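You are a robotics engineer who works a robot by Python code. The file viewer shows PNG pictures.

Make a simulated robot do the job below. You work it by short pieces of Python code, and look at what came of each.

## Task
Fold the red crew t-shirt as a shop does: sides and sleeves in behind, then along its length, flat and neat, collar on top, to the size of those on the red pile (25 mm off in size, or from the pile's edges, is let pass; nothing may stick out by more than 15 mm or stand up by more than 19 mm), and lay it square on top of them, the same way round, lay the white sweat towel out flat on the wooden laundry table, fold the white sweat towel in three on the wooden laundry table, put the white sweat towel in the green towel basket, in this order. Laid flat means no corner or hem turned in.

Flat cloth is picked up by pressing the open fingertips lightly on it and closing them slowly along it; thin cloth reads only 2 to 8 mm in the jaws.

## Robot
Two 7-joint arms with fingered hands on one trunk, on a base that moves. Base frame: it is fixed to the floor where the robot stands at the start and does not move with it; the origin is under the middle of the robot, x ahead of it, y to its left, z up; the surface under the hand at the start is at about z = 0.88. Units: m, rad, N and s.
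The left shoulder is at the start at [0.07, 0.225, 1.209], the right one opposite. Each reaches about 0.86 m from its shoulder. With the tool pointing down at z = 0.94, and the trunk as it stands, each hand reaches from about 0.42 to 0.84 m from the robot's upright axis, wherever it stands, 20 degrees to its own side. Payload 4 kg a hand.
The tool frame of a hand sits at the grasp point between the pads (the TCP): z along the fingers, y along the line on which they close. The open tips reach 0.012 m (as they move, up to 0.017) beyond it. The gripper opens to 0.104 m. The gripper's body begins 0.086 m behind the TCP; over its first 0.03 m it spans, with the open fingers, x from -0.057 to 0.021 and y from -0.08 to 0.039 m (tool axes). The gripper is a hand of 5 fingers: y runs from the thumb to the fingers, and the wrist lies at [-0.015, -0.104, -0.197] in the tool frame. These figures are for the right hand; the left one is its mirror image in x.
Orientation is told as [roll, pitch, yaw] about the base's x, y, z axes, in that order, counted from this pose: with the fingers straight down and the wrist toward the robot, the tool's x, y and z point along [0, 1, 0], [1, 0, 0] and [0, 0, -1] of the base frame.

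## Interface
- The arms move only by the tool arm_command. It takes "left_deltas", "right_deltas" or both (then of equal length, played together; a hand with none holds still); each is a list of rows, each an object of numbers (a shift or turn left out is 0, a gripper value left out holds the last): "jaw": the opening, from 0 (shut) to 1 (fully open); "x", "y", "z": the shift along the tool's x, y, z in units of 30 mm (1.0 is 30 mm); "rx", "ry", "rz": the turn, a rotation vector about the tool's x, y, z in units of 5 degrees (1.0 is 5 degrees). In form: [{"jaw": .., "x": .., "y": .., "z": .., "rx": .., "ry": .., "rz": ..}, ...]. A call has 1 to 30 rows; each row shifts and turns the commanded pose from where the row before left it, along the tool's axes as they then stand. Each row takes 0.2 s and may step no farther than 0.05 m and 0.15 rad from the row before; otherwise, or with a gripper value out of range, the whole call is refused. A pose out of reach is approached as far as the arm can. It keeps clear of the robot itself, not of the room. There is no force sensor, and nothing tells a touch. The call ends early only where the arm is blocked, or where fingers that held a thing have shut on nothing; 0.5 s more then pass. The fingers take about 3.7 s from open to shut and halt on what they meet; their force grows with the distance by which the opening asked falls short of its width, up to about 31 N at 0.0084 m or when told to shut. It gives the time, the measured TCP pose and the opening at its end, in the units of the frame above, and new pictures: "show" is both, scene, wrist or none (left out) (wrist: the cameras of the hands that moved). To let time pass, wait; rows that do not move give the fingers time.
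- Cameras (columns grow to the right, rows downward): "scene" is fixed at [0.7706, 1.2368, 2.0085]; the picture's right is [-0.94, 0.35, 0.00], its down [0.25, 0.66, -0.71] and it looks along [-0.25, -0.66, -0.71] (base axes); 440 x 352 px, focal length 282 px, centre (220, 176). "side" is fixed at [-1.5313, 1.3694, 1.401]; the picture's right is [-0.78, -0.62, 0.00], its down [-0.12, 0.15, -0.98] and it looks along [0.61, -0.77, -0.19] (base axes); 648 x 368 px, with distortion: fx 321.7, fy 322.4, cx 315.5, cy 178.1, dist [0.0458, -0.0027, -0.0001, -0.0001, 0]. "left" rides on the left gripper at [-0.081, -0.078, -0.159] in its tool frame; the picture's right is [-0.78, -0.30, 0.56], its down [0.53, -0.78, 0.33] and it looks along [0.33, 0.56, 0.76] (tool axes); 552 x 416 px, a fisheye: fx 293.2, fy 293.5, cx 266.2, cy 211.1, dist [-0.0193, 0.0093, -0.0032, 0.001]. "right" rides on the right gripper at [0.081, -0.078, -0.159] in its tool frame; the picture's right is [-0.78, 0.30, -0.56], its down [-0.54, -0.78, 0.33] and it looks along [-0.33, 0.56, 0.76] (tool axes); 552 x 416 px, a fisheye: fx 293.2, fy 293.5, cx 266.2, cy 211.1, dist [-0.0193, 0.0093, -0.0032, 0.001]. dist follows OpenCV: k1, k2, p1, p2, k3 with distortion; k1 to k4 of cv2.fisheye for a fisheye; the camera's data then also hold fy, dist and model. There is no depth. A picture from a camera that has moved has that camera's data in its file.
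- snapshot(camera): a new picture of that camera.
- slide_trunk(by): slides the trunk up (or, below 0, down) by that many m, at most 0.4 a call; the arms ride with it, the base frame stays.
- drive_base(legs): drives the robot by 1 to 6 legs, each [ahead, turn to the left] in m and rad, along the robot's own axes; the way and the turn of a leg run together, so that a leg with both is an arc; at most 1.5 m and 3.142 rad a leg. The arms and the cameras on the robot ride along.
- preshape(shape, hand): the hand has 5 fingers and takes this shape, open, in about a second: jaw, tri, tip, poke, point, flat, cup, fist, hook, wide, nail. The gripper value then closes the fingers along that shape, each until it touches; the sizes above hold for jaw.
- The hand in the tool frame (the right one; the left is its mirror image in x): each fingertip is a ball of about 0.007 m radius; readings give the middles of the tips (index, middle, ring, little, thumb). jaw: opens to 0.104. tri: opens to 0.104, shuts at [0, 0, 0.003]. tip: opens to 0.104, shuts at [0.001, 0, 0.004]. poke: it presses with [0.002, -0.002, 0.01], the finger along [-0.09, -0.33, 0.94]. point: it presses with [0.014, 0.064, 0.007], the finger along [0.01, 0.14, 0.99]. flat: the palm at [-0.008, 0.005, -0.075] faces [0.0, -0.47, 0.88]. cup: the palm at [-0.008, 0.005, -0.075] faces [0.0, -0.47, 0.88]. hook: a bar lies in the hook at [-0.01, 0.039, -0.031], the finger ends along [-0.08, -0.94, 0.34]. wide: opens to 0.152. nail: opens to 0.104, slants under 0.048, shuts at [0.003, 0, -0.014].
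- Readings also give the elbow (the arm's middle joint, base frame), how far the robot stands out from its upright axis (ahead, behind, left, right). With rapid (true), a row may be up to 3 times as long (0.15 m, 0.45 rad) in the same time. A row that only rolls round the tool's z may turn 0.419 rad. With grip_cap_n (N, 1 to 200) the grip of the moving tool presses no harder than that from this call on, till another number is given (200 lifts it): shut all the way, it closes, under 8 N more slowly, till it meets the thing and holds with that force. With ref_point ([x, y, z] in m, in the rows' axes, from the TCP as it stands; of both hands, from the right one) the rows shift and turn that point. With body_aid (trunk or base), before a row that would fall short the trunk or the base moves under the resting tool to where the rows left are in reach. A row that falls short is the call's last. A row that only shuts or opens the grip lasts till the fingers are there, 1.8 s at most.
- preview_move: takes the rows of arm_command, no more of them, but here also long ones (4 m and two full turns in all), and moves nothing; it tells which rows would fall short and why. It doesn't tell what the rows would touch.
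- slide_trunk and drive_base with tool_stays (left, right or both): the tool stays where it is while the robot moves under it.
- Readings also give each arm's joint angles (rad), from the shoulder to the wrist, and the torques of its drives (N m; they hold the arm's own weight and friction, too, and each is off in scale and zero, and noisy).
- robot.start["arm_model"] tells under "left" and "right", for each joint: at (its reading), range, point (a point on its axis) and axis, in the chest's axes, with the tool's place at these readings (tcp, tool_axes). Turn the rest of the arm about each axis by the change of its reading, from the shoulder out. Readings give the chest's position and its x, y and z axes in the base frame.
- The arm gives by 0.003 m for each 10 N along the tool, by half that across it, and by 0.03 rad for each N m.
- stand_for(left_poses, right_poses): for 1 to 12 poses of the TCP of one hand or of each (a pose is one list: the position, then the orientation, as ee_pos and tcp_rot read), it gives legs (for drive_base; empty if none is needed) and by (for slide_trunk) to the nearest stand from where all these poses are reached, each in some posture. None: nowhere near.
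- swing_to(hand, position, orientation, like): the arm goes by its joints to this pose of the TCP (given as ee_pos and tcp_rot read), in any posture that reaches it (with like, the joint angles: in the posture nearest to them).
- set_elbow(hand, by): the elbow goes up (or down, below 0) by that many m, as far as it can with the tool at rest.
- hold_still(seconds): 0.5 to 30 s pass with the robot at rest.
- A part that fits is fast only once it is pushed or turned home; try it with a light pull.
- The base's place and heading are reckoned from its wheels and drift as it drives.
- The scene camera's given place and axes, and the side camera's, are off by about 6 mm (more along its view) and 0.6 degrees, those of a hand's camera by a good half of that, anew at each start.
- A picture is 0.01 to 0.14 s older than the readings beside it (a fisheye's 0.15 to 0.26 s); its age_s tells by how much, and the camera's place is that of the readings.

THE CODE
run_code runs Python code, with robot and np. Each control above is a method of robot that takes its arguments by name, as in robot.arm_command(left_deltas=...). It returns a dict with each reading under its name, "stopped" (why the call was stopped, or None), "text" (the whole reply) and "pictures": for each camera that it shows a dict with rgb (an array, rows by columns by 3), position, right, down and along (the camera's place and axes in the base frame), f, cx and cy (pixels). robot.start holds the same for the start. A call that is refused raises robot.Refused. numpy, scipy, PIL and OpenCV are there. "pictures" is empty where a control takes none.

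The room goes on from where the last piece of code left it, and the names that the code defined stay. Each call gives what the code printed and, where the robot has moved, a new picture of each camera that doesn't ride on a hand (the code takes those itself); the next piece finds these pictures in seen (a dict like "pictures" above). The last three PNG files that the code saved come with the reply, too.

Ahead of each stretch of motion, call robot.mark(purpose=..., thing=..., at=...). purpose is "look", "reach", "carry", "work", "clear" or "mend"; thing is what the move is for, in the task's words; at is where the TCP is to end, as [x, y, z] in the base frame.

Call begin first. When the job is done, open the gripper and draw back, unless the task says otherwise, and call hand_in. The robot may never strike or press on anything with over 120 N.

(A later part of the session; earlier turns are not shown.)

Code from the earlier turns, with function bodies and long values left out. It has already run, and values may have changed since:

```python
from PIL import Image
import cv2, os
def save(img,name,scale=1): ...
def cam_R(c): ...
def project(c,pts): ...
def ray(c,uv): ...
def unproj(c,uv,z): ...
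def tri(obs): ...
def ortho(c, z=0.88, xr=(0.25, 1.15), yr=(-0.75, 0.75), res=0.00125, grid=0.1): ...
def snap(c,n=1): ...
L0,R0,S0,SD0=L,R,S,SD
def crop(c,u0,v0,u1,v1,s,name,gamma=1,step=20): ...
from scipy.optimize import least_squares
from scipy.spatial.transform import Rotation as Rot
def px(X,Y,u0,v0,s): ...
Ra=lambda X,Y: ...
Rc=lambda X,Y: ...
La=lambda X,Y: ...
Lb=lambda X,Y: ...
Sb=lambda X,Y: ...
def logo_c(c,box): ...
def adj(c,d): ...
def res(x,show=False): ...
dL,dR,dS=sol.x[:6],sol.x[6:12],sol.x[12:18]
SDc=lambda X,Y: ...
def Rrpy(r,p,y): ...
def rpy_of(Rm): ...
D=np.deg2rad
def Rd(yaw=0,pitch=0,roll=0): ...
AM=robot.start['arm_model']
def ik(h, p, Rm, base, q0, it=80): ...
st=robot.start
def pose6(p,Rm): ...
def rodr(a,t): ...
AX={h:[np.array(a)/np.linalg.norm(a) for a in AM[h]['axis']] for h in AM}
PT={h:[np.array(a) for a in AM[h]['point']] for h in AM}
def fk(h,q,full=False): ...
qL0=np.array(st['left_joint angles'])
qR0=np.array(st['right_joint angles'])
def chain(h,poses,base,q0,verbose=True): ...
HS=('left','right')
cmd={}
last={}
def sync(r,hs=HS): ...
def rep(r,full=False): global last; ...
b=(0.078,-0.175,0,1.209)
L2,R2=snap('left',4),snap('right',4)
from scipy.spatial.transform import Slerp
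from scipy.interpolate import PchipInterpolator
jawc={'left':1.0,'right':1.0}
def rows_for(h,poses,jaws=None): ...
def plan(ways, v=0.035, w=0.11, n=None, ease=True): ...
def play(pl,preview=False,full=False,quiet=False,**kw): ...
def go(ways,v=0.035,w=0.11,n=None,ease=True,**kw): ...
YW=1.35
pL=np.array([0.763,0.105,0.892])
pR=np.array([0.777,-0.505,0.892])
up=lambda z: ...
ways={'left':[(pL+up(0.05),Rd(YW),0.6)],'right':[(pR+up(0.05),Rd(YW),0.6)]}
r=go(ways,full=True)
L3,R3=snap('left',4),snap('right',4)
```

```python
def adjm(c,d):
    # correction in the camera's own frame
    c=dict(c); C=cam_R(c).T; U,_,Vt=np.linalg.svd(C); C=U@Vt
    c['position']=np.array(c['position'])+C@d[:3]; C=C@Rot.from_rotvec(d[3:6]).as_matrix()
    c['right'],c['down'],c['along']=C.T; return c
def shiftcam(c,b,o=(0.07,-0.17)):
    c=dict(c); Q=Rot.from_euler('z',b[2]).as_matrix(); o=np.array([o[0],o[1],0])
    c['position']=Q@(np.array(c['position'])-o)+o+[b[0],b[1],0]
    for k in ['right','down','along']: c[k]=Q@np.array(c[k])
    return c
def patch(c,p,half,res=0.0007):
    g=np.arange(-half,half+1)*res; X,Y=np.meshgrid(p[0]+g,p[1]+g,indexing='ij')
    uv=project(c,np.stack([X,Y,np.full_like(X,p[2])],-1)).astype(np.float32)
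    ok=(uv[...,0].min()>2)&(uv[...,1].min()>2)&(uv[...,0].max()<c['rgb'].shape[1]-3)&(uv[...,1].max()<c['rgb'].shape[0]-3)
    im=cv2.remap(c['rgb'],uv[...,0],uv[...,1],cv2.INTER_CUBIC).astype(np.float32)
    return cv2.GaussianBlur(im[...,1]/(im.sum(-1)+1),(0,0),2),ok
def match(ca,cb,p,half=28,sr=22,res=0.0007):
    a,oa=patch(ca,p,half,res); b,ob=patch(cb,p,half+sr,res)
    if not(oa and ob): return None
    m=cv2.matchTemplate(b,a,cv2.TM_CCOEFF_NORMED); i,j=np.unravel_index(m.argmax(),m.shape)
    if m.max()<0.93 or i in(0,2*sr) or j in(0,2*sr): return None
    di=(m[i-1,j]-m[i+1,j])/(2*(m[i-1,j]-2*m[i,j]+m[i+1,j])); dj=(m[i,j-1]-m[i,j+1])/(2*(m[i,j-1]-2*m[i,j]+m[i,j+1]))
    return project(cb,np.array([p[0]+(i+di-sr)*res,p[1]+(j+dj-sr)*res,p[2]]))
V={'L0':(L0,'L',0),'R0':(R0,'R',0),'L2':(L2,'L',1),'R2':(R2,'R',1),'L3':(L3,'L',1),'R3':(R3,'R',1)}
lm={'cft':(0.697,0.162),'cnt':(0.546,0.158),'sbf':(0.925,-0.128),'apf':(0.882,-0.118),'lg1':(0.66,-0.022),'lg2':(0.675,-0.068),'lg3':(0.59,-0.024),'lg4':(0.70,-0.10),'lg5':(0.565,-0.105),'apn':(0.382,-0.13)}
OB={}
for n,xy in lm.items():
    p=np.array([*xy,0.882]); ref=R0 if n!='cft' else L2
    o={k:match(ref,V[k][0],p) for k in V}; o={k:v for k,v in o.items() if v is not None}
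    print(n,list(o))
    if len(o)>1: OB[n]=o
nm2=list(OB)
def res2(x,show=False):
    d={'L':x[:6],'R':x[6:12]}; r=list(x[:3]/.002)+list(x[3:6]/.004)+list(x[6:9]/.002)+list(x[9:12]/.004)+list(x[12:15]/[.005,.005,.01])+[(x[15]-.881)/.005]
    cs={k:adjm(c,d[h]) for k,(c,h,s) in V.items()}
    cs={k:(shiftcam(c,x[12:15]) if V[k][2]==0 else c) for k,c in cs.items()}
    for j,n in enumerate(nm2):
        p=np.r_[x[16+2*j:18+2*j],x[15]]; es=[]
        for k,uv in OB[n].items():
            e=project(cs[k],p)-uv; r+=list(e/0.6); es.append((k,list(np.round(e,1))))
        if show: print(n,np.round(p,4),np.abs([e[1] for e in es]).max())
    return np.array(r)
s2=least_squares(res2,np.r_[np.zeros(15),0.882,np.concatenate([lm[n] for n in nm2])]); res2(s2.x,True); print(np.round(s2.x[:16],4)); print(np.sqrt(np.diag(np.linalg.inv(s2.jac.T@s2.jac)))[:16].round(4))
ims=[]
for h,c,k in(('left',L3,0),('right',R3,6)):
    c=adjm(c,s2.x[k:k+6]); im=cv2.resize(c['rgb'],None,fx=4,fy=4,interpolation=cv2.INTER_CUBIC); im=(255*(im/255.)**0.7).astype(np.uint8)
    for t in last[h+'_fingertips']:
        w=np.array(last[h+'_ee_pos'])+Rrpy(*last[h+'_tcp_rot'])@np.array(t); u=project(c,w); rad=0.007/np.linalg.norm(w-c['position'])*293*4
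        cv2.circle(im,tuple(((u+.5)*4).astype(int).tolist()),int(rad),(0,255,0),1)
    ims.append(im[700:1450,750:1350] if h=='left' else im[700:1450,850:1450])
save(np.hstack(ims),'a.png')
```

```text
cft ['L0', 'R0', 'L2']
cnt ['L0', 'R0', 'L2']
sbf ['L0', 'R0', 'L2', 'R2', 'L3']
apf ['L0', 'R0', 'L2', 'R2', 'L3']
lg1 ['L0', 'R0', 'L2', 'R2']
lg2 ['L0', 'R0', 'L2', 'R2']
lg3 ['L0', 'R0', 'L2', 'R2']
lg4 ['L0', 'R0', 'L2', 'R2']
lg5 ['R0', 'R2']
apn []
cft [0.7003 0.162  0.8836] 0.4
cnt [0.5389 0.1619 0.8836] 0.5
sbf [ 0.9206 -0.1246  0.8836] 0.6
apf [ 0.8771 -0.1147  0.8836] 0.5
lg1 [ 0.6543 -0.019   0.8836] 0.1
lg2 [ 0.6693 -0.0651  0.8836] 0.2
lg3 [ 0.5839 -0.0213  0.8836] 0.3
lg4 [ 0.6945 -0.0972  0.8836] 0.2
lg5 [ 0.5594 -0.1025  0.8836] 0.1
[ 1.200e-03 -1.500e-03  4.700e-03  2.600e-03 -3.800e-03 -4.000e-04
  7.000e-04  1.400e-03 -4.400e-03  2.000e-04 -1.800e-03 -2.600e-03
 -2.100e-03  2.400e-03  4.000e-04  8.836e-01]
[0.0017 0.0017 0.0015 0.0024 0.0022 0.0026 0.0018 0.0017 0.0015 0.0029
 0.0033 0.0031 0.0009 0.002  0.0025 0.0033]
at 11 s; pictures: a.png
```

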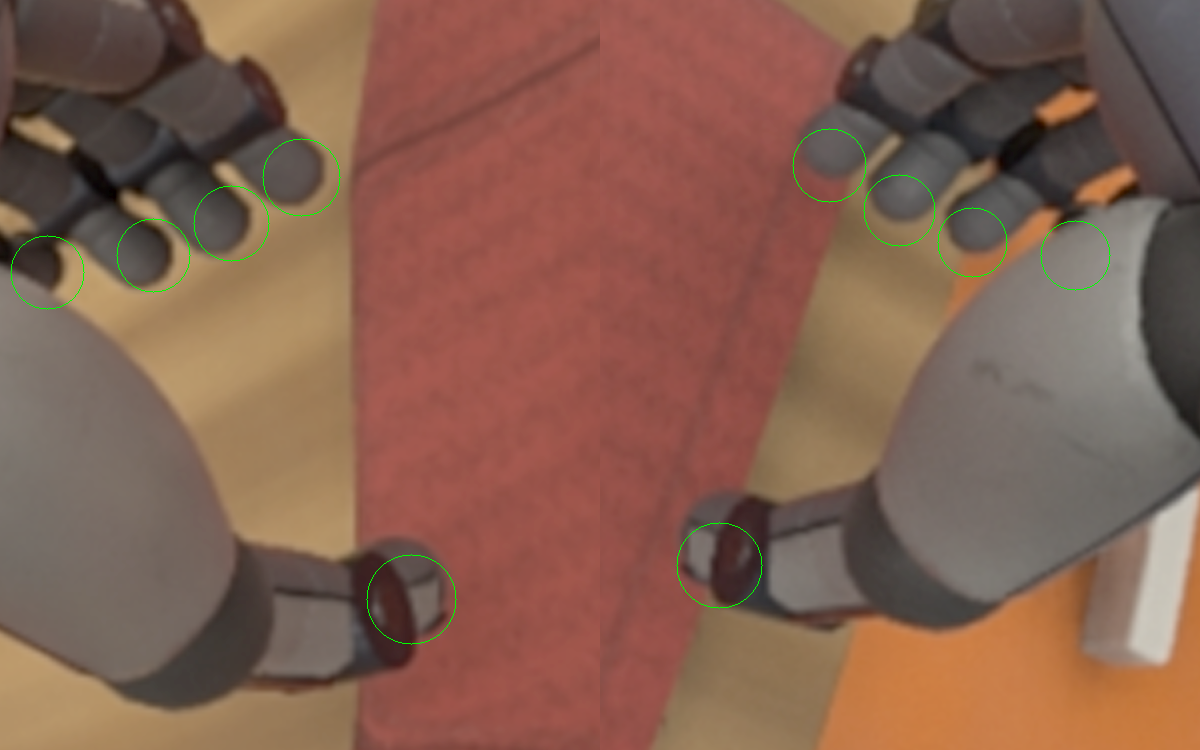

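```python
tipobs={'left':[(0,(292,173)),(1,(220,220)),(2,(138,255))],'right':[(0,(832-600,146)),(1,(903-600,190)),(2,(977-600,222))]}
r3=last
def res3(x):
    r=list(res2(x))
    for h,c,k,u0 in(('left',L3,0,750),('right',R3,6,850)):
        c=adjm(c,x[k:k+6])
        for i,uv in tipobs[h]:
            w=np.array(r3[h+'_ee_pos'])+Rrpy(*r3[h+'_tcp_rot'])@np.array(r3[h+'_fingertips'][i])
            r+=list((project(c,w)-(np.array([uv[0]+u0,uv[1]+700])/4-.5))/1.5)
    return np.array(r)
s3=least_squares(res3,s2.x); print(np.round(s3.x[:16],4))
MNT={'left':s3.x[:6],'right':s3.x[6:12]}
def hs(h,n=3): return adjm(snap(h,n),MNT[h])
pL=np.array([0.762,0.106,0.897]); pR=np.array([0.776,-0.504,0.897])
r=go({'left':[(pL,Rd(YW))],'right':[(pR,Rd(YW))]},v=0.02,full=True)
r=go({'left':[(pL-up(0.004),Rd(YW))],'right':[(pR-up(0.004),Rd(YW))]},n=1,full=True)
```

```text
[ 3.200e-03 -8.000e-04  4.300e-03  2.800e-03 -3.100e-03  1.100e-03
  1.000e-04  4.600e-03 -4.200e-03  1.000e-04 -1.400e-03 -6.000e-04
 -1.600e-03  2.000e-03  9.000e-04  8.829e-01]
t 12.3 stopped None base [0.0725, -0.1703, 0.002] chest z 1.2093
  l [0.7625 0.1057 0.8964] [0.1 0.  1.6] w 0.0612 err mm [ 0.5 -0.3 -0.6] deg [0.1 0.  0.3]
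     q [0.993, 0.675, -0.955, 1.326, 0.747, -1.112, 0.579] tq [14.36, 4.14, 7.04, 2.91, -0.54, 0.75, -0.08]
     tips [[-0.0058, 0.0377, 0.0039], [0.0108, 0.038, 0.0038], [0.0269, 0.0394, 0.0001], [0.0428, 0.041, -0.0124], [0.0008, -0.0391, 0.0031]]
  r [ 0.7761 -0.5043  0.8974] [-0.1  0.   1.1] w 0.0624 err mm [ 0.1 -0.3  0.4] deg [-0.1 -0.  -0.3]
     q [1.203, 0.785, -1.293, 1.187, -2.089, 0.89, -2.677] tq [17.8, 2.01, 7.59, 1.59, -0.39, -0.66, 0.04]
     tips [[0.0058, 0.0379, 0.0045], [-0.0112, 0.0382, 0.0043], [-0.0266, 0.0389, 0.0002], [-0.0423, 0.0411, -0.0127], [0.0002, -0.0394, 0.0027]]
t 12.8 stopped None base [0.0725, -0.1703, 0.002] chest z 1.2093
  l [0.7626 0.1056 0.8935] [ 0.1 -0.1  1.6] w 0.0612 err mm [ 0.6 -0.4  0.5] deg [ 0.1 -0.1  0.3]
     q [0.99, 0.672, -0.955, 1.323, 0.744, -1.105, 0.579] tq [13.74, 4.3, 6.71, 2.79, -0.45, 0.67, -0.07]
     tips [[-0.0058, 0.0377, 0.0039], [0.0108, 0.038, 0.0038], [0.0269, 0.0394, 0.0001], [0.0428, 0.041, -0.0124], [0.0008, -0.0391, 0.0031]]
  r [ 0.7757 -0.5039  0.8939] [-0.1 -0.1  1.1] w 0.0624 err mm [-0.3  0.1  0.9] deg [-0.1 -0.1 -0.3]
     q [1.197, 0.785, -1.293, 1.187, -2.094, 0.883, -2.672] tq [16.81, 2.53, 6.97, 1.65, -0.28, -0.53, 0.03]
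     tips [[0.0058, 0.0379, 0.0045], [-0.0115, 0.0394, 0.0042], [-0.0266, 0.0389, 0.0002], [-0.0423, 0.0411, -0.0127], [0.0002, -0.0394, 0.0027]]
at 13 s; pictures: scene, side
```

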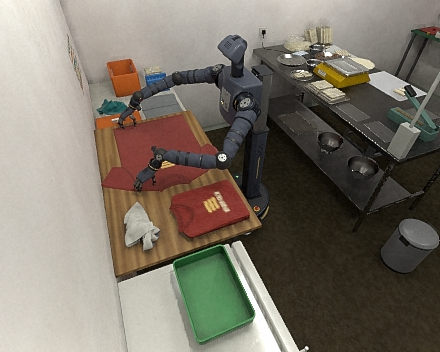

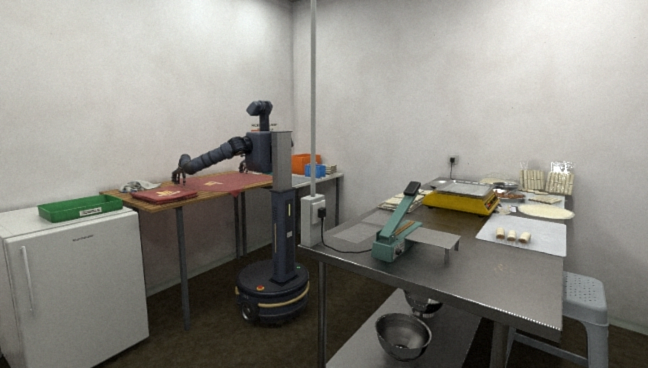

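```python
pL[2]=pR[2]=0.8905
r=go({'left':[(pL,Rd(YW))],'right':[(pR,Rd(YW))]},n=1,full=True)
r=go({'left':[(pL,Rd(YW),0.0)],'right':[(pR,Rd(YW),0.0)]},n=12,ease=False,full=True)
def both(name='a.png',s=1.3,g=0.8):
    global Lc,Rc_
    Lc,Rc_=hs('left'),hs('right'); im=np.hstack([Lc['rgb'],Rc_['rgb']]); save(255*(im/255.)**g,name,s)
both()
```

```text
t 13.2 stopped None base [0.0725, -0.1703, 0.002] chest z 1.2094
  l [0.7627 0.1057 0.8928] [ 0.1 -0.3  1.6] w 0.0612 err mm [ 0.7 -0.3  2.3] deg [ 0.1 -0.3  0.3]
     q [0.986, 0.672, -0.955, 1.321, 0.742, -1.1, 0.579] tq [12.29, 3.93, 5.55, 2.48, -0.3, 0.3, -0.06]
     tips [[-0.0058, 0.0377, 0.0039], [0.0108, 0.038, 0.0038], [0.0269, 0.0394, 0.0001], [0.0428, 0.041, -0.0124], [0.0008, -0.0391, 0.0031]]
  r [ 0.7756 -0.5039  0.8934] [-0.1 -0.2  1.1] w 0.0624 err mm [-0.4  0.1  2.9] deg [-0.1 -0.2 -0.3]
     q [1.196, 0.784, -1.295, 1.183, -2.096, 0.878, -2.672] tq [15.04, 1.32, 6.36, 1.0, -0.27, -0.28, 0.01]
     tips [[0.0058, 0.0379, 0.0045], [-0.0115, 0.0394, 0.0042], [-0.0266, 0.0389, 0.0002], [-0.0423, 0.0411, -0.0127], [0.0002, -0.0394, 0.0027]]
t 17.2 stopped None base [0.0725, -0.1703, 0.002] chest z 1.2093
  l [0.7623 0.1059 0.8923] [ 0.  -0.3  1.6] w 0.0097 err mm [ 0.3 -0.1  1.8] deg [ 0.  -0.3  0.3]
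     q [0.986, 0.672, -0.955, 1.319, 0.742, -1.1, 0.579] tq [12.84, 4.68, 5.44, 2.67, -0.16, 0.26, -0.11]
     tips [[-0.0064, 0.0133, 0.003], [0.011, 0.0106, 0.0029], [0.0283, 0.0081, 0.0004], [0.0429, 0.0103, -0.0115], [-0.003, -0.0022, -0.0013]]
  r [ 0.7751 -0.504   0.8932] [-0.1 -0.2  1.1] w 0.0086 err mm [-0.9  0.   2.7] deg [-0.1 -0.2 -0.3]
     q [1.194, 0.784, -1.295, 1.183, -2.096, 0.88, -2.672] tq [15.32, 1.78, 6.24, 1.16, -0.15, -0.28, 0.02]
     tips [[0.0082, 0.013, 0.0046], [-0.0117, 0.0096, 0.0017], [-0.0272, 0.0096, 0.0], [-0.0431, 0.012, -0.0125], [0.0038, 0.0004, -0.0015]]
at 18 s; pictures: scene, side, a.png
```

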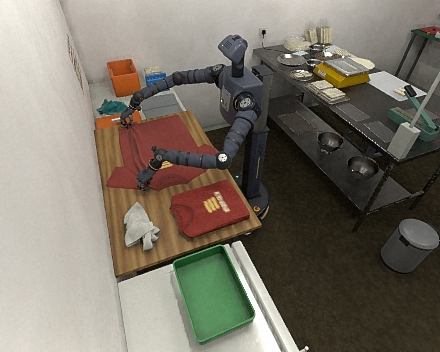

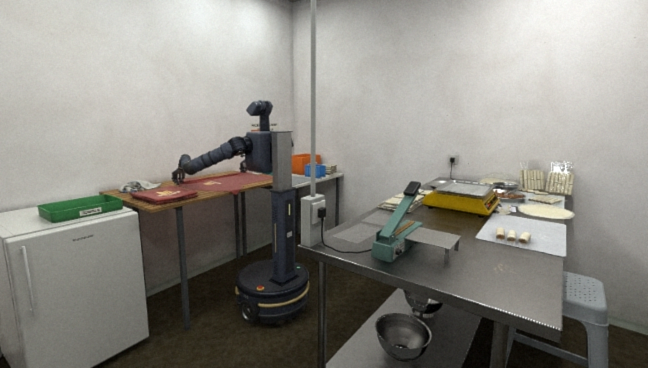

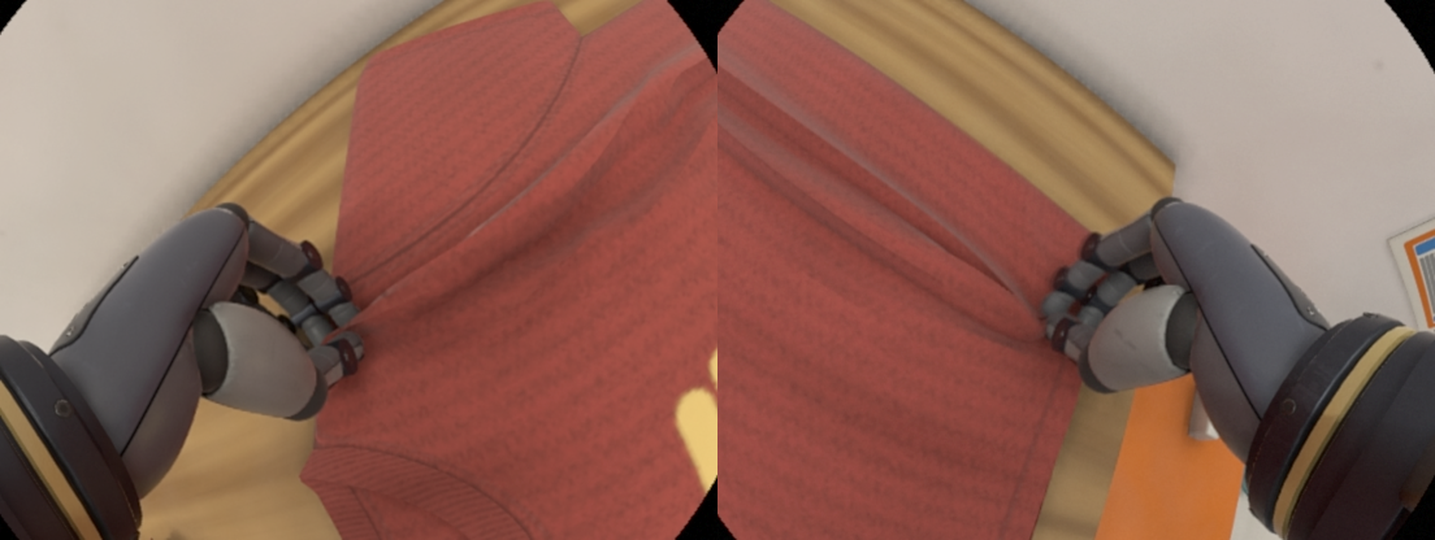

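```python
robot.mark(purpose='work',thing='red crew t-shirt',at=[0.52,0.10,1.14])
ex=np.array([np.cos(D(YW)),np.sin(D(YW)),0]); ey=np.array([-ex[1],ex[0],0])
d=-0.04*ex+up(0.06)
r=go({'left':[(pL+d+0.002*ey,Rd(YW))],'right':[(pR+d-0.002*ey,Rd(YW))]},v=0.02,full=True)
both()
crop(Lc,180,170,400,380,3,'b.png',0.7); im1=np.array(Image.open('b.png')); crop(Rc_,150,170,370,380,3,'b.png',0.7); save(np.hstack([im1,np.array(Image.open('b.png'))]),'b.png')
```

```text
t 19.2 stopped None base [0.0725, -0.1703, 0.002] chest z 1.2084
  l [0.7227 0.1068 0.9497] [ 0.1 -0.1  1.6] w 0.0059 err mm [ 0.7 -0.3 -0.8] deg [ 0.1 -0.1  0.3]
     q [1.018, 0.799, -0.935, 1.573, 0.798, -1.255, 0.663] tq [13.76, 4.59, 7.9, 2.34, -0.5, 0.59, -0.11]
     tips [[-0.0047, 0.013, 0.0036], [0.0099, 0.0109, 0.0047], [0.0282, 0.0059, -0.0004], [0.0434, 0.008, -0.0115], [-0.0017, -0.0016, -0.0001]]
  r [ 0.736  -0.5074  0.9505] [-0.1  0.   1.1] w 0.0039 err mm [-0.1 -0.5  0. ] deg [-0.1 -0.  -0.3]
     q [1.25, 0.935, -1.271, 1.447, -2.087, 1.018, -2.587] tq [16.67, 1.85, 8.87, 0.97, -0.35, -0.5, -0.04]
     tips [[0.0071, 0.0051, 0.0022], [-0.0132, 0.0104, 0.0027], [-0.0265, 0.0052, 0.0006], [-0.043, 0.0082, -0.0122], [-0.0005, 0.0083, -0.0043]]
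at 20 s; pictures: scene, side, a.png, b.png
```

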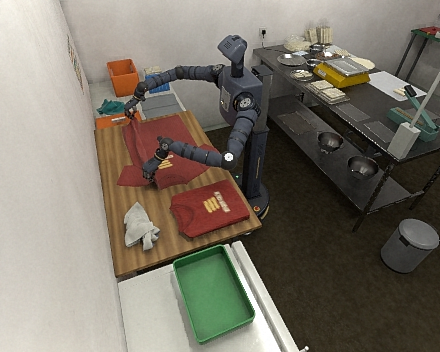

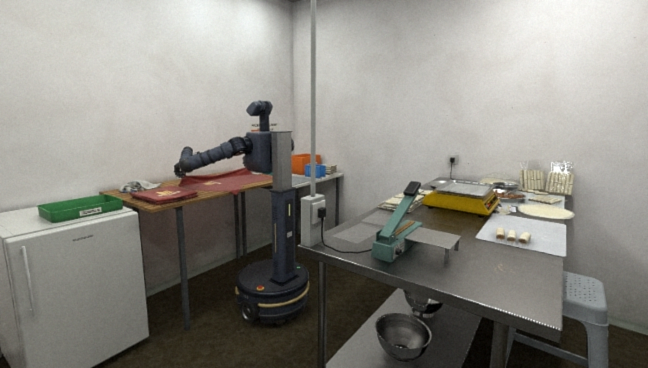

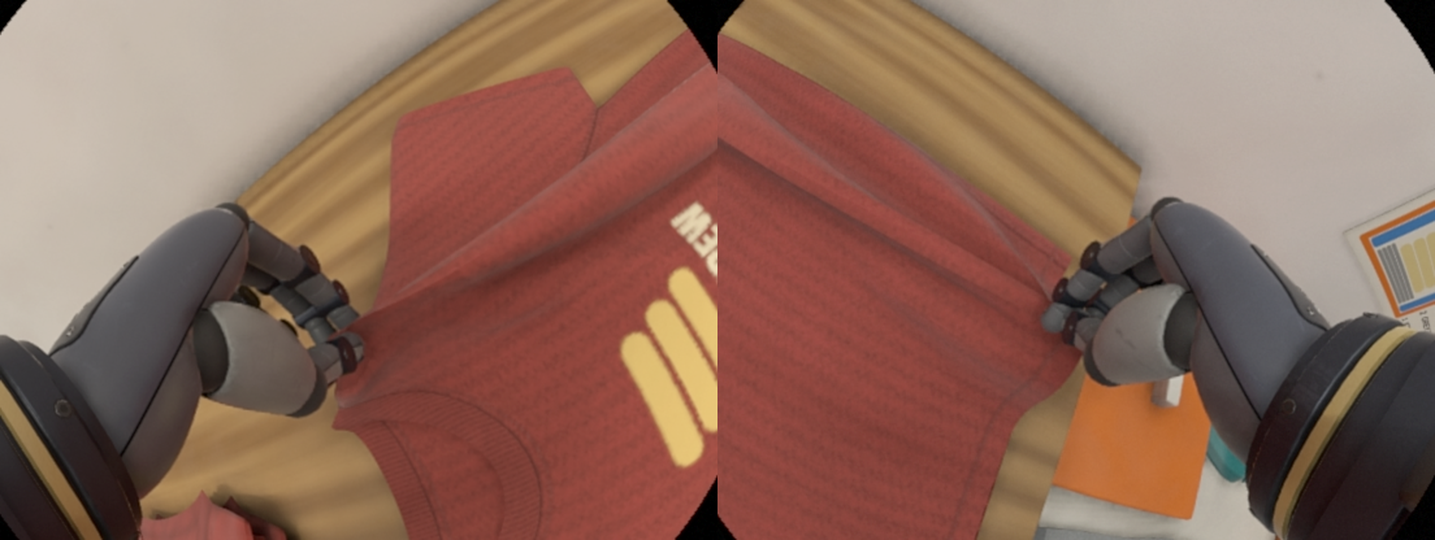

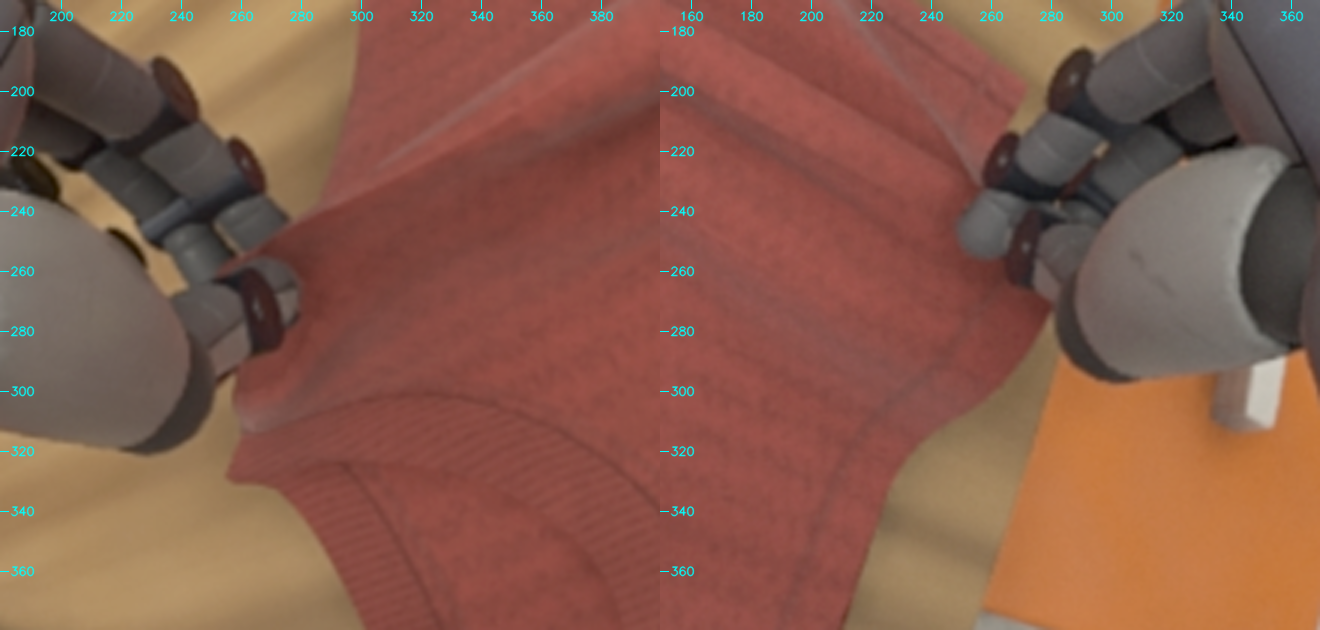

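```python
d1=-0.14*ex+up(0.16); d=-0.25*ex+up(0.26)
ways={'left':[(pL+d1+0.003*ey,Rd(YW)),(pL+d+0.003*ey,Rd(YW))],'right':[(pR+d1-0.003*ey,Rd(YW)),(pR+d-0.003*ey,Rd(YW))]}
r=go(ways,v=0.025,full=True)
both()
def fixed(name='b.png',sb=(85,90,275,270),db=(100,110,300,230)):
    global Sc,SDc_
    Sc=adj(snap('scene',4),dS); SDc_=snap('side',4)
    s=720/(sb[3]-sb[1]); crop(Sc,*sb,s,name,0.8); a=np.array(Image.open(name))
    s=760/(db[2]-db[0]); crop(SDc_,*db,s,name,0.8); b=np.array(Image.open(name))
    o=np.zeros((max(a.shape[0],b.shape[0]),a.shape[1]+b.shape[1],3),np.uint8); o[:a.shape[0],:a.shape[1]]=a; o[:b.shape[0],a.shape[1]:]=b; save(o,name)
fixed()
```

```text
t 22.8 stopped None base [0.0725, -0.1703, 0.002] chest z 1.2088
  l [0.5117 0.1027 1.15  ] [ 0.1 -0.1  1.6] w 0.0059 err mm [-0.3 -0.4 -0.5] deg [ 0.1 -0.1  0.3]
     q [1.255, 1.138, -0.648, 2.288, 1.293, -1.817, 0.962] tq [8.65, 3.56, 5.73, -2.0, -0.76, 0.23, -0.07]
     tips [[-0.0047, 0.013, 0.0036], [0.0107, 0.0098, 0.0041], [0.0282, 0.0059, -0.0004], [0.0434, 0.008, -0.0115], [-0.0017, -0.0016, -0.0001]]
  r [ 0.5253 -0.5132  1.1513] [-0.1 -0.1  1.1] w 0.0039 err mm [-0.8 -0.3  0.8] deg [-0.1 -0.1 -0.3]
     q [1.515, 1.414, -1.005, 2.162, -1.721, 1.513, -2.435] tq [8.83, -0.45, 7.62, -1.87, -0.59, -0.42, -0.04]
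     tips [[0.0071, 0.0051, 0.0022], [-0.0132, 0.0104, 0.0027], [-0.0265, 0.0052, 0.0006], [-0.043, 0.0082, -0.0122], [-0.0005, 0.0083, -0.0043]]
at 24 s; pictures: scene, side, a.png, b.png
```

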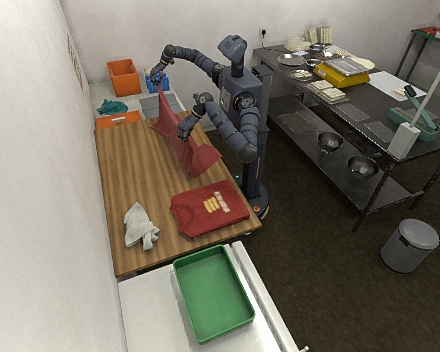

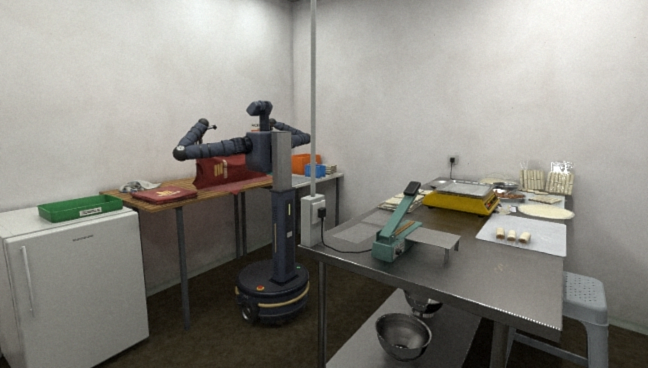

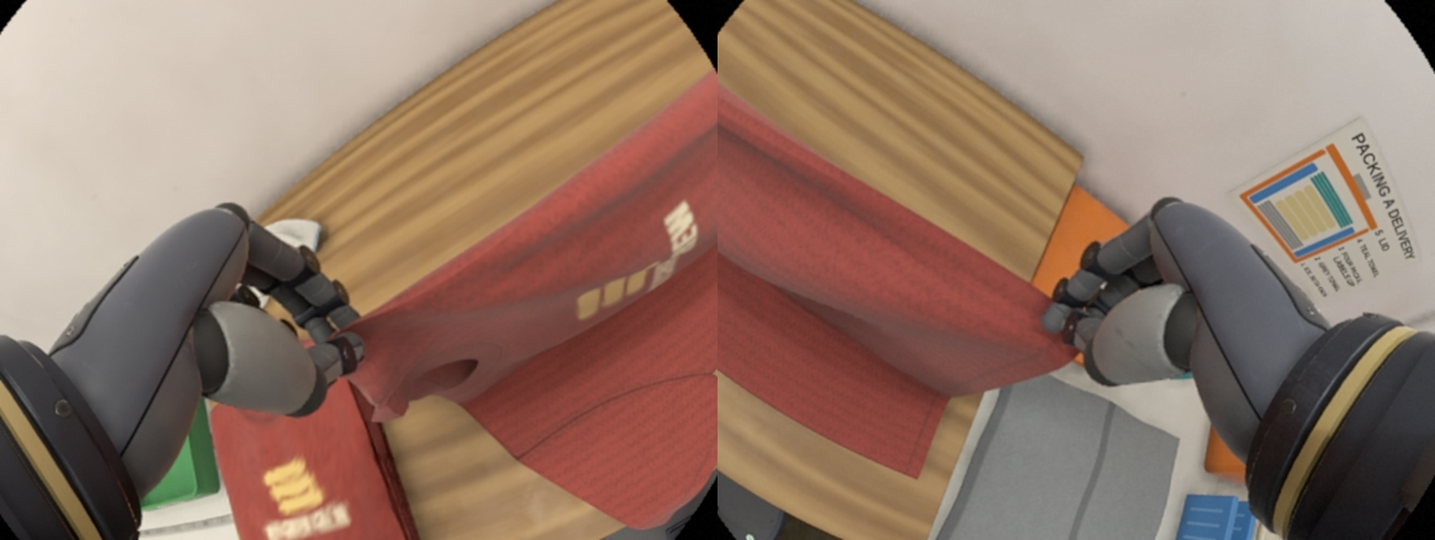

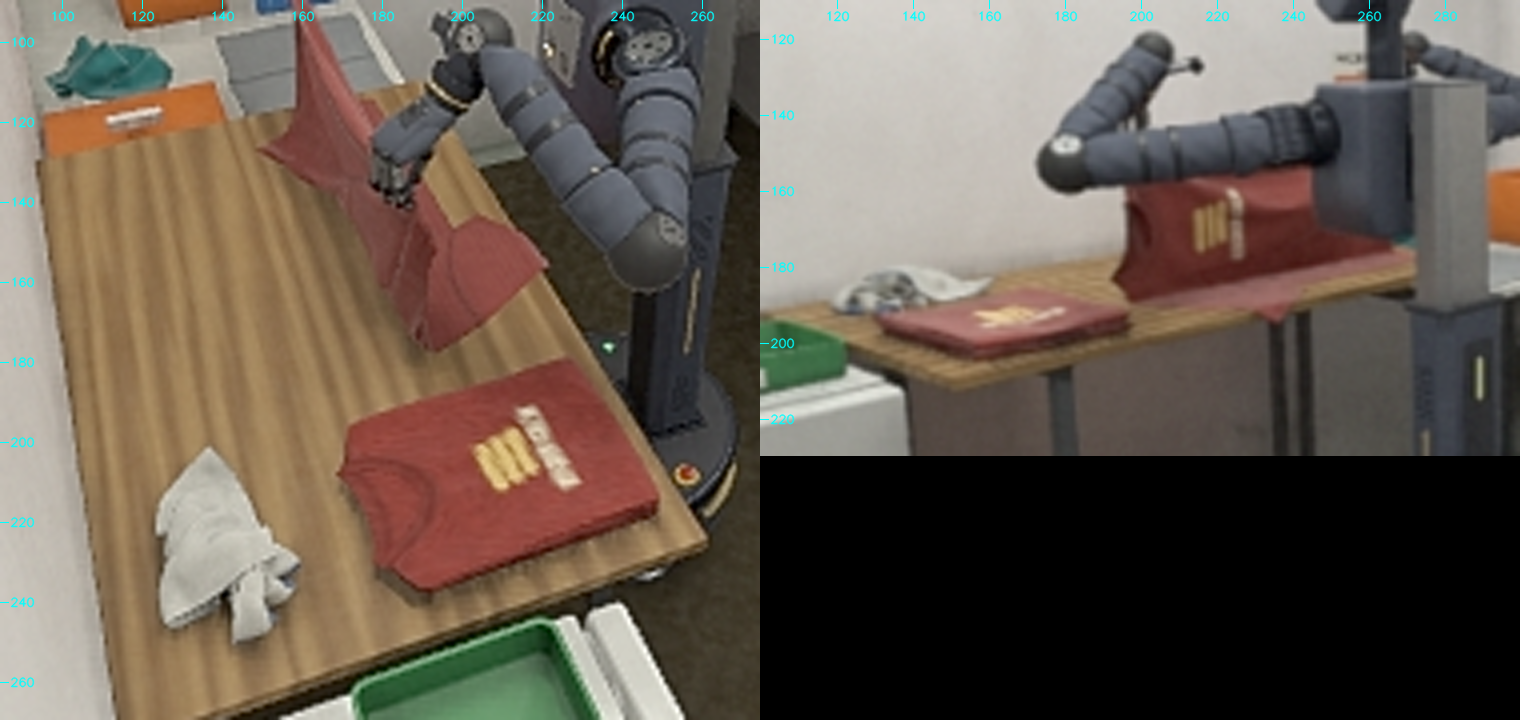

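```python
Sc=adj(snap('scene',10),dS); crop(Sc,135,75,230,185,9,'a.png',0.8,10)
Lc,Rc_=hs('left',6),hs('right',6)
crop(Lc,240,150,552,416,3.5,'b.png',0.7); crop(Rc_,0,60,330,416,3,'c.png',0.7)
for p in [(0.525,-0.513,1.14),(0.525,-0.53,1.04),(0.525,-0.53,0.883),(0.51,0.10,1.14),(0.51,0.0,0.92),(0.52,-0.13,0.98),(0.52,-0.3,1.02)]: print(p,project(Sc,np.array(p)).round(1))
for z in (0.883,0.92,0.96,1.0): print(unproj(Sc,[149,127],z))
```

```text
(0.525, -0.513, 1.14) [159.4  85.7]
(0.525, -0.53, 1.04) [161.1  98.3]
(0.525, -0.53, 0.883) [164.3 118. ]
(0.51, 0.1, 1.14) [187.7 138.4]
(0.51, 0.0, 0.92) [185.9 158.9]
(0.52, -0.13, 0.98) [177.6 138.5]
(0.52, -0.3, 1.02) [170.1 118.2]
[[ 0.64888596 -0.45700519  0.883     ]]
[[ 0.65271694 -0.40134023  0.92      ]]
[[ 0.65685853 -0.34116189  0.96      ]]
[[ 0.66100013 -0.28098355  1.        ]]
at 24 s; pictures: a.png, b.png, c.png
```

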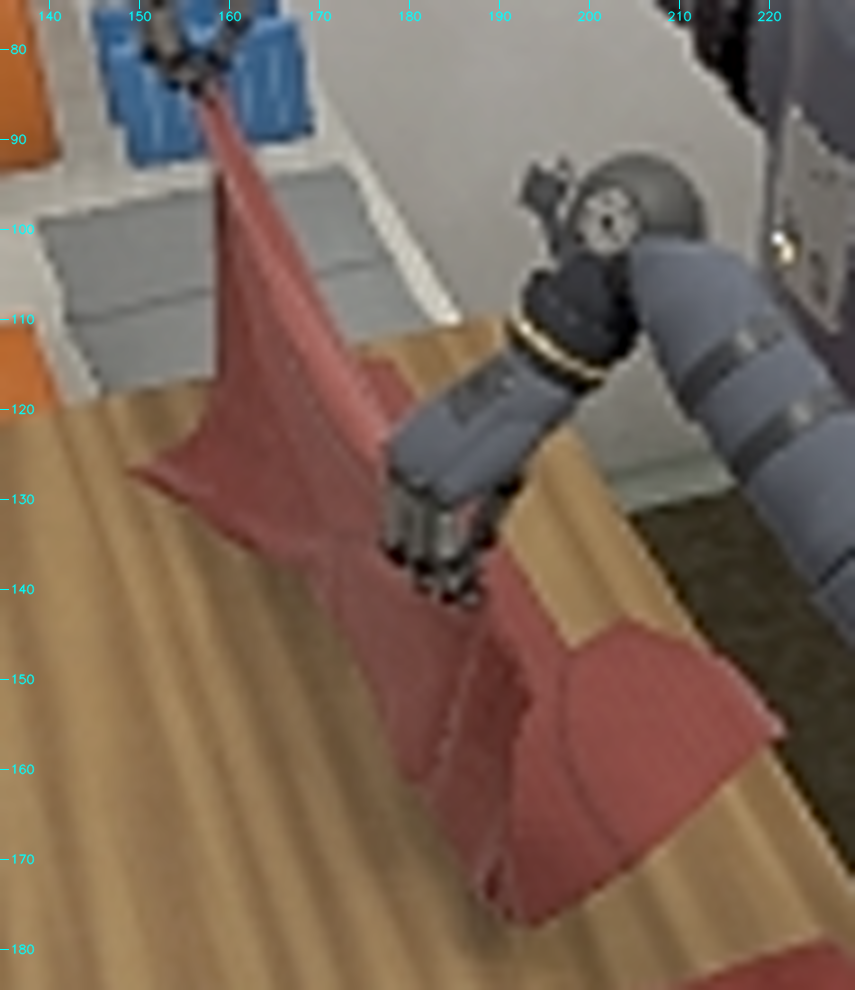

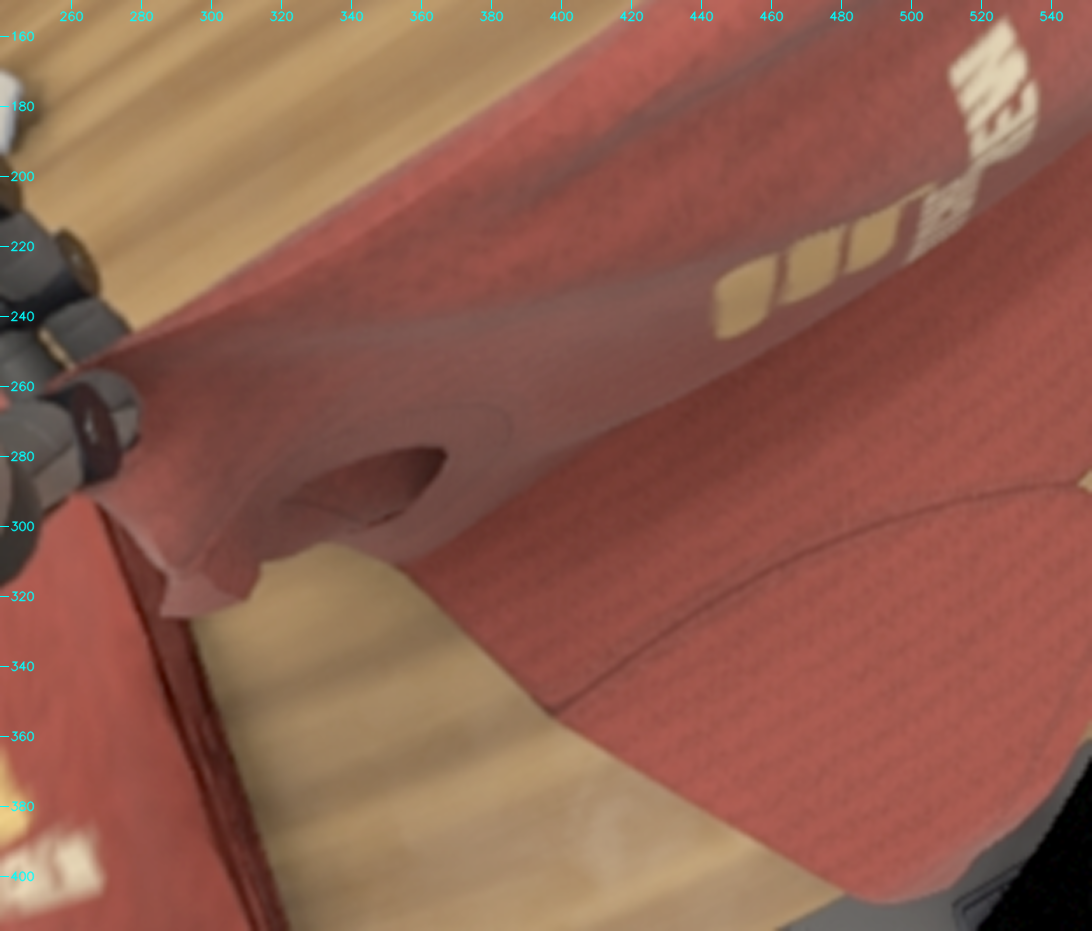

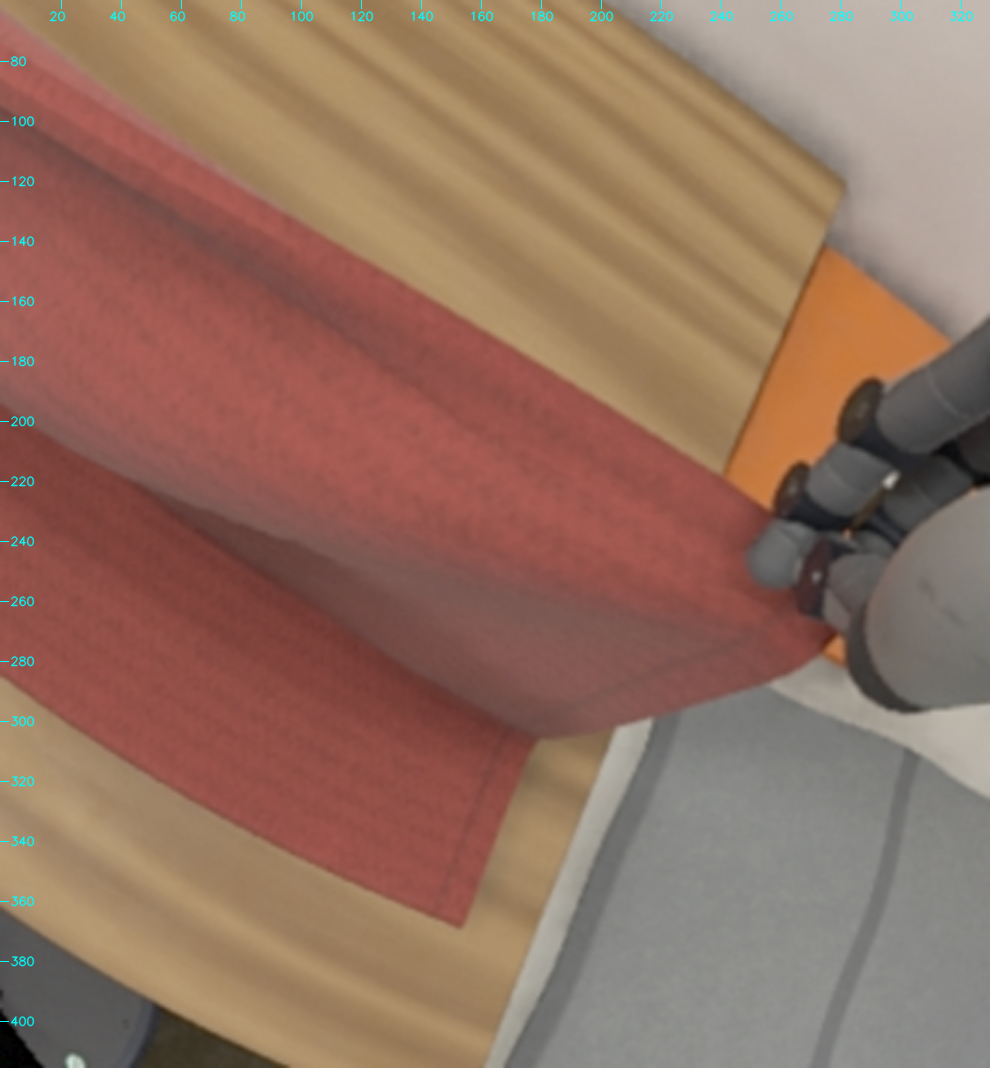

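```python
robot.mark(purpose='mend',thing='red crew t-shirt',at=[0.54,-0.51,0.92])
ways={'left':[([0.56,0.098,1.10],Rd(YW)),([0.56,0.08,1.07],Rd(YW))],
      'right':[([0.635,-0.505,1.025],Rd(YW)),([0.545,-0.507,0.92],Rd(YW))]}
go(ways,preview=True)
r=go(ways,v=0.025,full=True)
both(); fixed()
save(ortho(Rc_,0.89,(0.35,0.85),(-0.62,-0.2),0.0006,0.05),'c.png')
```

```text
11 rows: every row is in reach
left fingertips at the last pose, as now bent (base frame): [[0.573, 0.075, 1.066], [0.57, 0.09, 1.066], [0.566, 0.108, 1.07], [0.567, 0.123, 1.082], [0.558, 0.078, 1.07]]
right fingertips at the last pose, as now bent (base frame): [[0.55, -0.5, 0.919], [0.556, -0.52, 0.918], [0.551, -0.534, 0.921], [0.554, -0.55, 0.933], [0.553, -0.508, 0.925]]
t 27.2 stopped None base [0.0725, -0.1703, 0.002] chest z 1.2086
  l [0.5601 0.0795 1.0692] [0.1 0.  1.6] w 0.0059 err mm [ 0.1 -0.5 -0.8] deg [0.1 0.  0.3]
     q [1.084, 1.051, -0.784, 2.232, 1.023, -1.66, 0.969] tq [9.87, 4.69, 7.2, -0.03, -0.74, 0.39, -0.11]
     tips [[-0.0047, 0.013, 0.0036], [0.0107, 0.0098, 0.0041], [0.0282, 0.0059, -0.0004], [0.0434, 0.008, -0.0115], [-0.0017, -0.0016, -0.0001]]
  r [ 0.5448 -0.507   0.9201] [0.  0.3 1.5] w 0.0039 err mm [-0.2  0.   0.1] deg [-0.   0.3  0.1]
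     q [1.033, 1.419, -1.311, 2.166, -2.302, 0.949, -2.203] tq [8.73, 5.0, 7.83, 1.18, -0.47, -0.22, 0.05]
     tips [[0.0071, 0.0051, 0.0022], [-0.0132, 0.0104, 0.0027], [-0.0265, 0.0052, 0.0006], [-0.043, 0.0082, -0.0122], [-0.0005, 0.0083, -0.0043]]
at 28 s; pictures: scene, side, a.png, b.png, c.png
```

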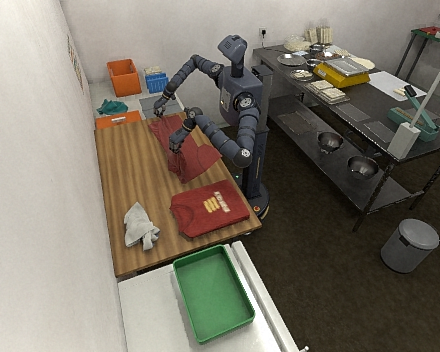

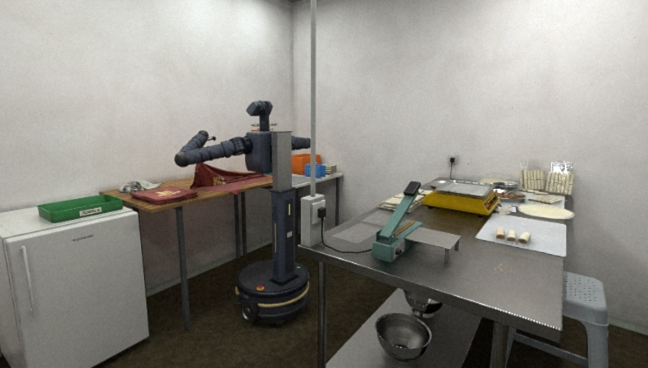

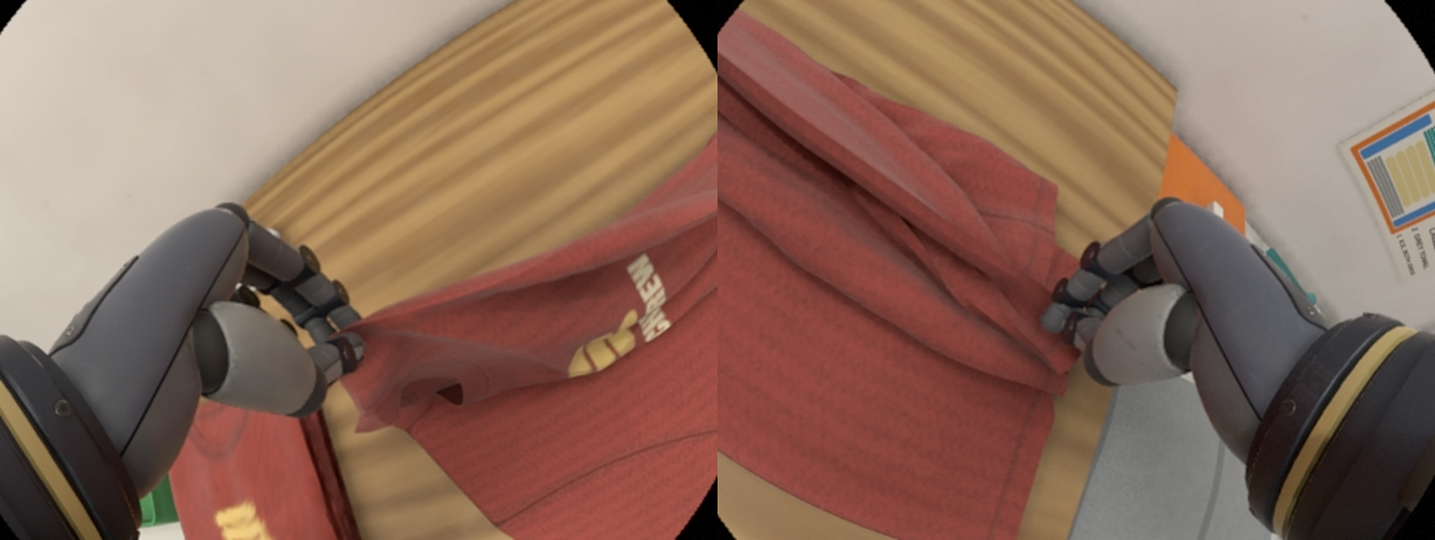

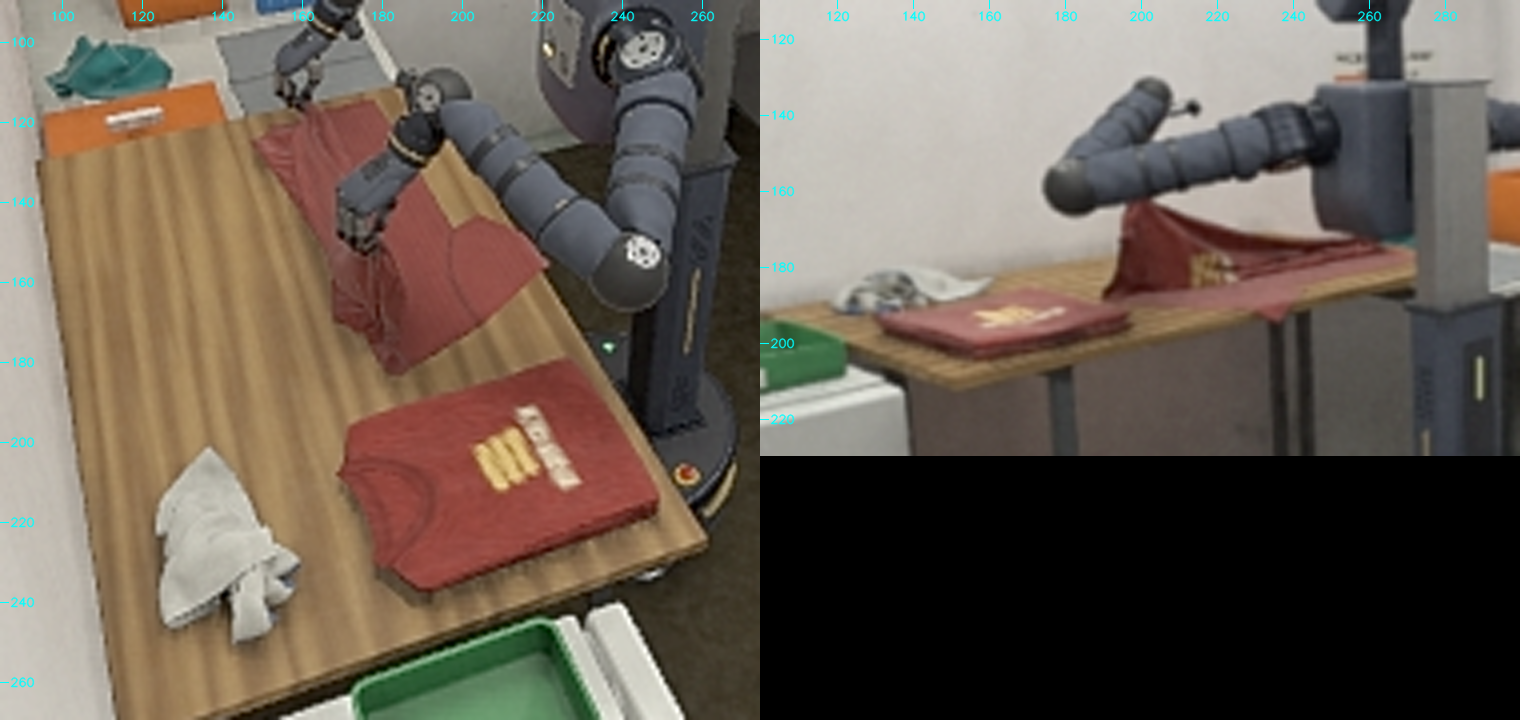

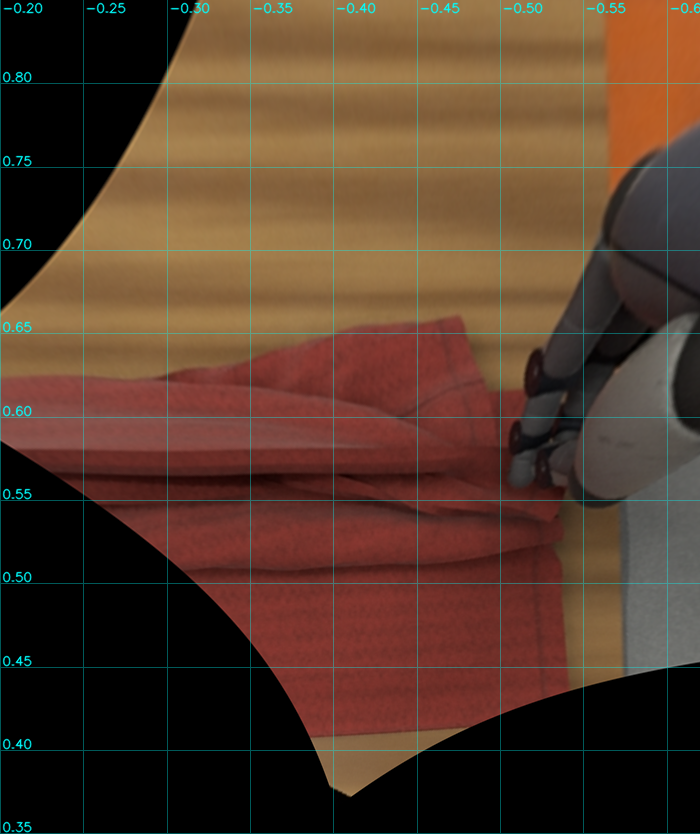

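```python
r=go({'right':[([0.535,-0.507,0.92],Rd(YW),0.3),([0.55,-0.50,0.95],Rd(YW),0.45),([0.605,-0.475,0.955],Rd(YW),0.5)]},v=0.02,full=True)
Rc_=hs('right',4)
crop(Rc_,40,60,340,380,3,'a.png',0.7)
save(255*(ortho(Rc_,0.888,(0.45,0.75),(-0.60,-0.28),0.0004,0.02)/255.)**0.7,'c.png')
```

```text
t 31.4 stopped None base [0.0725, -0.1703, 0.002] chest z 1.2085
  l [0.5604 0.0797 1.0694] [0.1 0.  1.6] w 0.0059 err mm [ 0.4 -0.3 -0.6] deg [0.1 0.  0.3]
     q [1.084, 1.051, -0.784, 2.232, 1.023, -1.66, 0.967] tq [9.85, 5.18, 7.16, -0.21, -0.74, 0.44, -0.07]
     tips [[-0.0047, 0.013, 0.0036], [0.0107, 0.0098, 0.0041], [0.0282, 0.0059, -0.0004], [0.0434, 0.008, -0.0115], [-0.0017, -0.0016, -0.0001]]
  r [ 0.6058 -0.4747  0.956 ] [-0.1  0.   1.6] w 0.0507 err mm [0.8 0.3 1. ] deg [-0.1 -0.   0.3]
     q [1.133, 1.211, -1.234, 2.026, -2.222, 1.119, -2.265] tq [11.65, 3.82, 8.13, 0.87, -0.65, -0.44, 0.02]
     tips [[0.0056, 0.0334, 0.0038], [-0.0118, 0.0329, 0.0036], [-0.027, 0.033, -0.0007], [-0.0416, 0.0355, -0.0114], [0.0006, -0.034, 0.0028]]
at 32 s; pictures: scene, side, a.png, c.png
```

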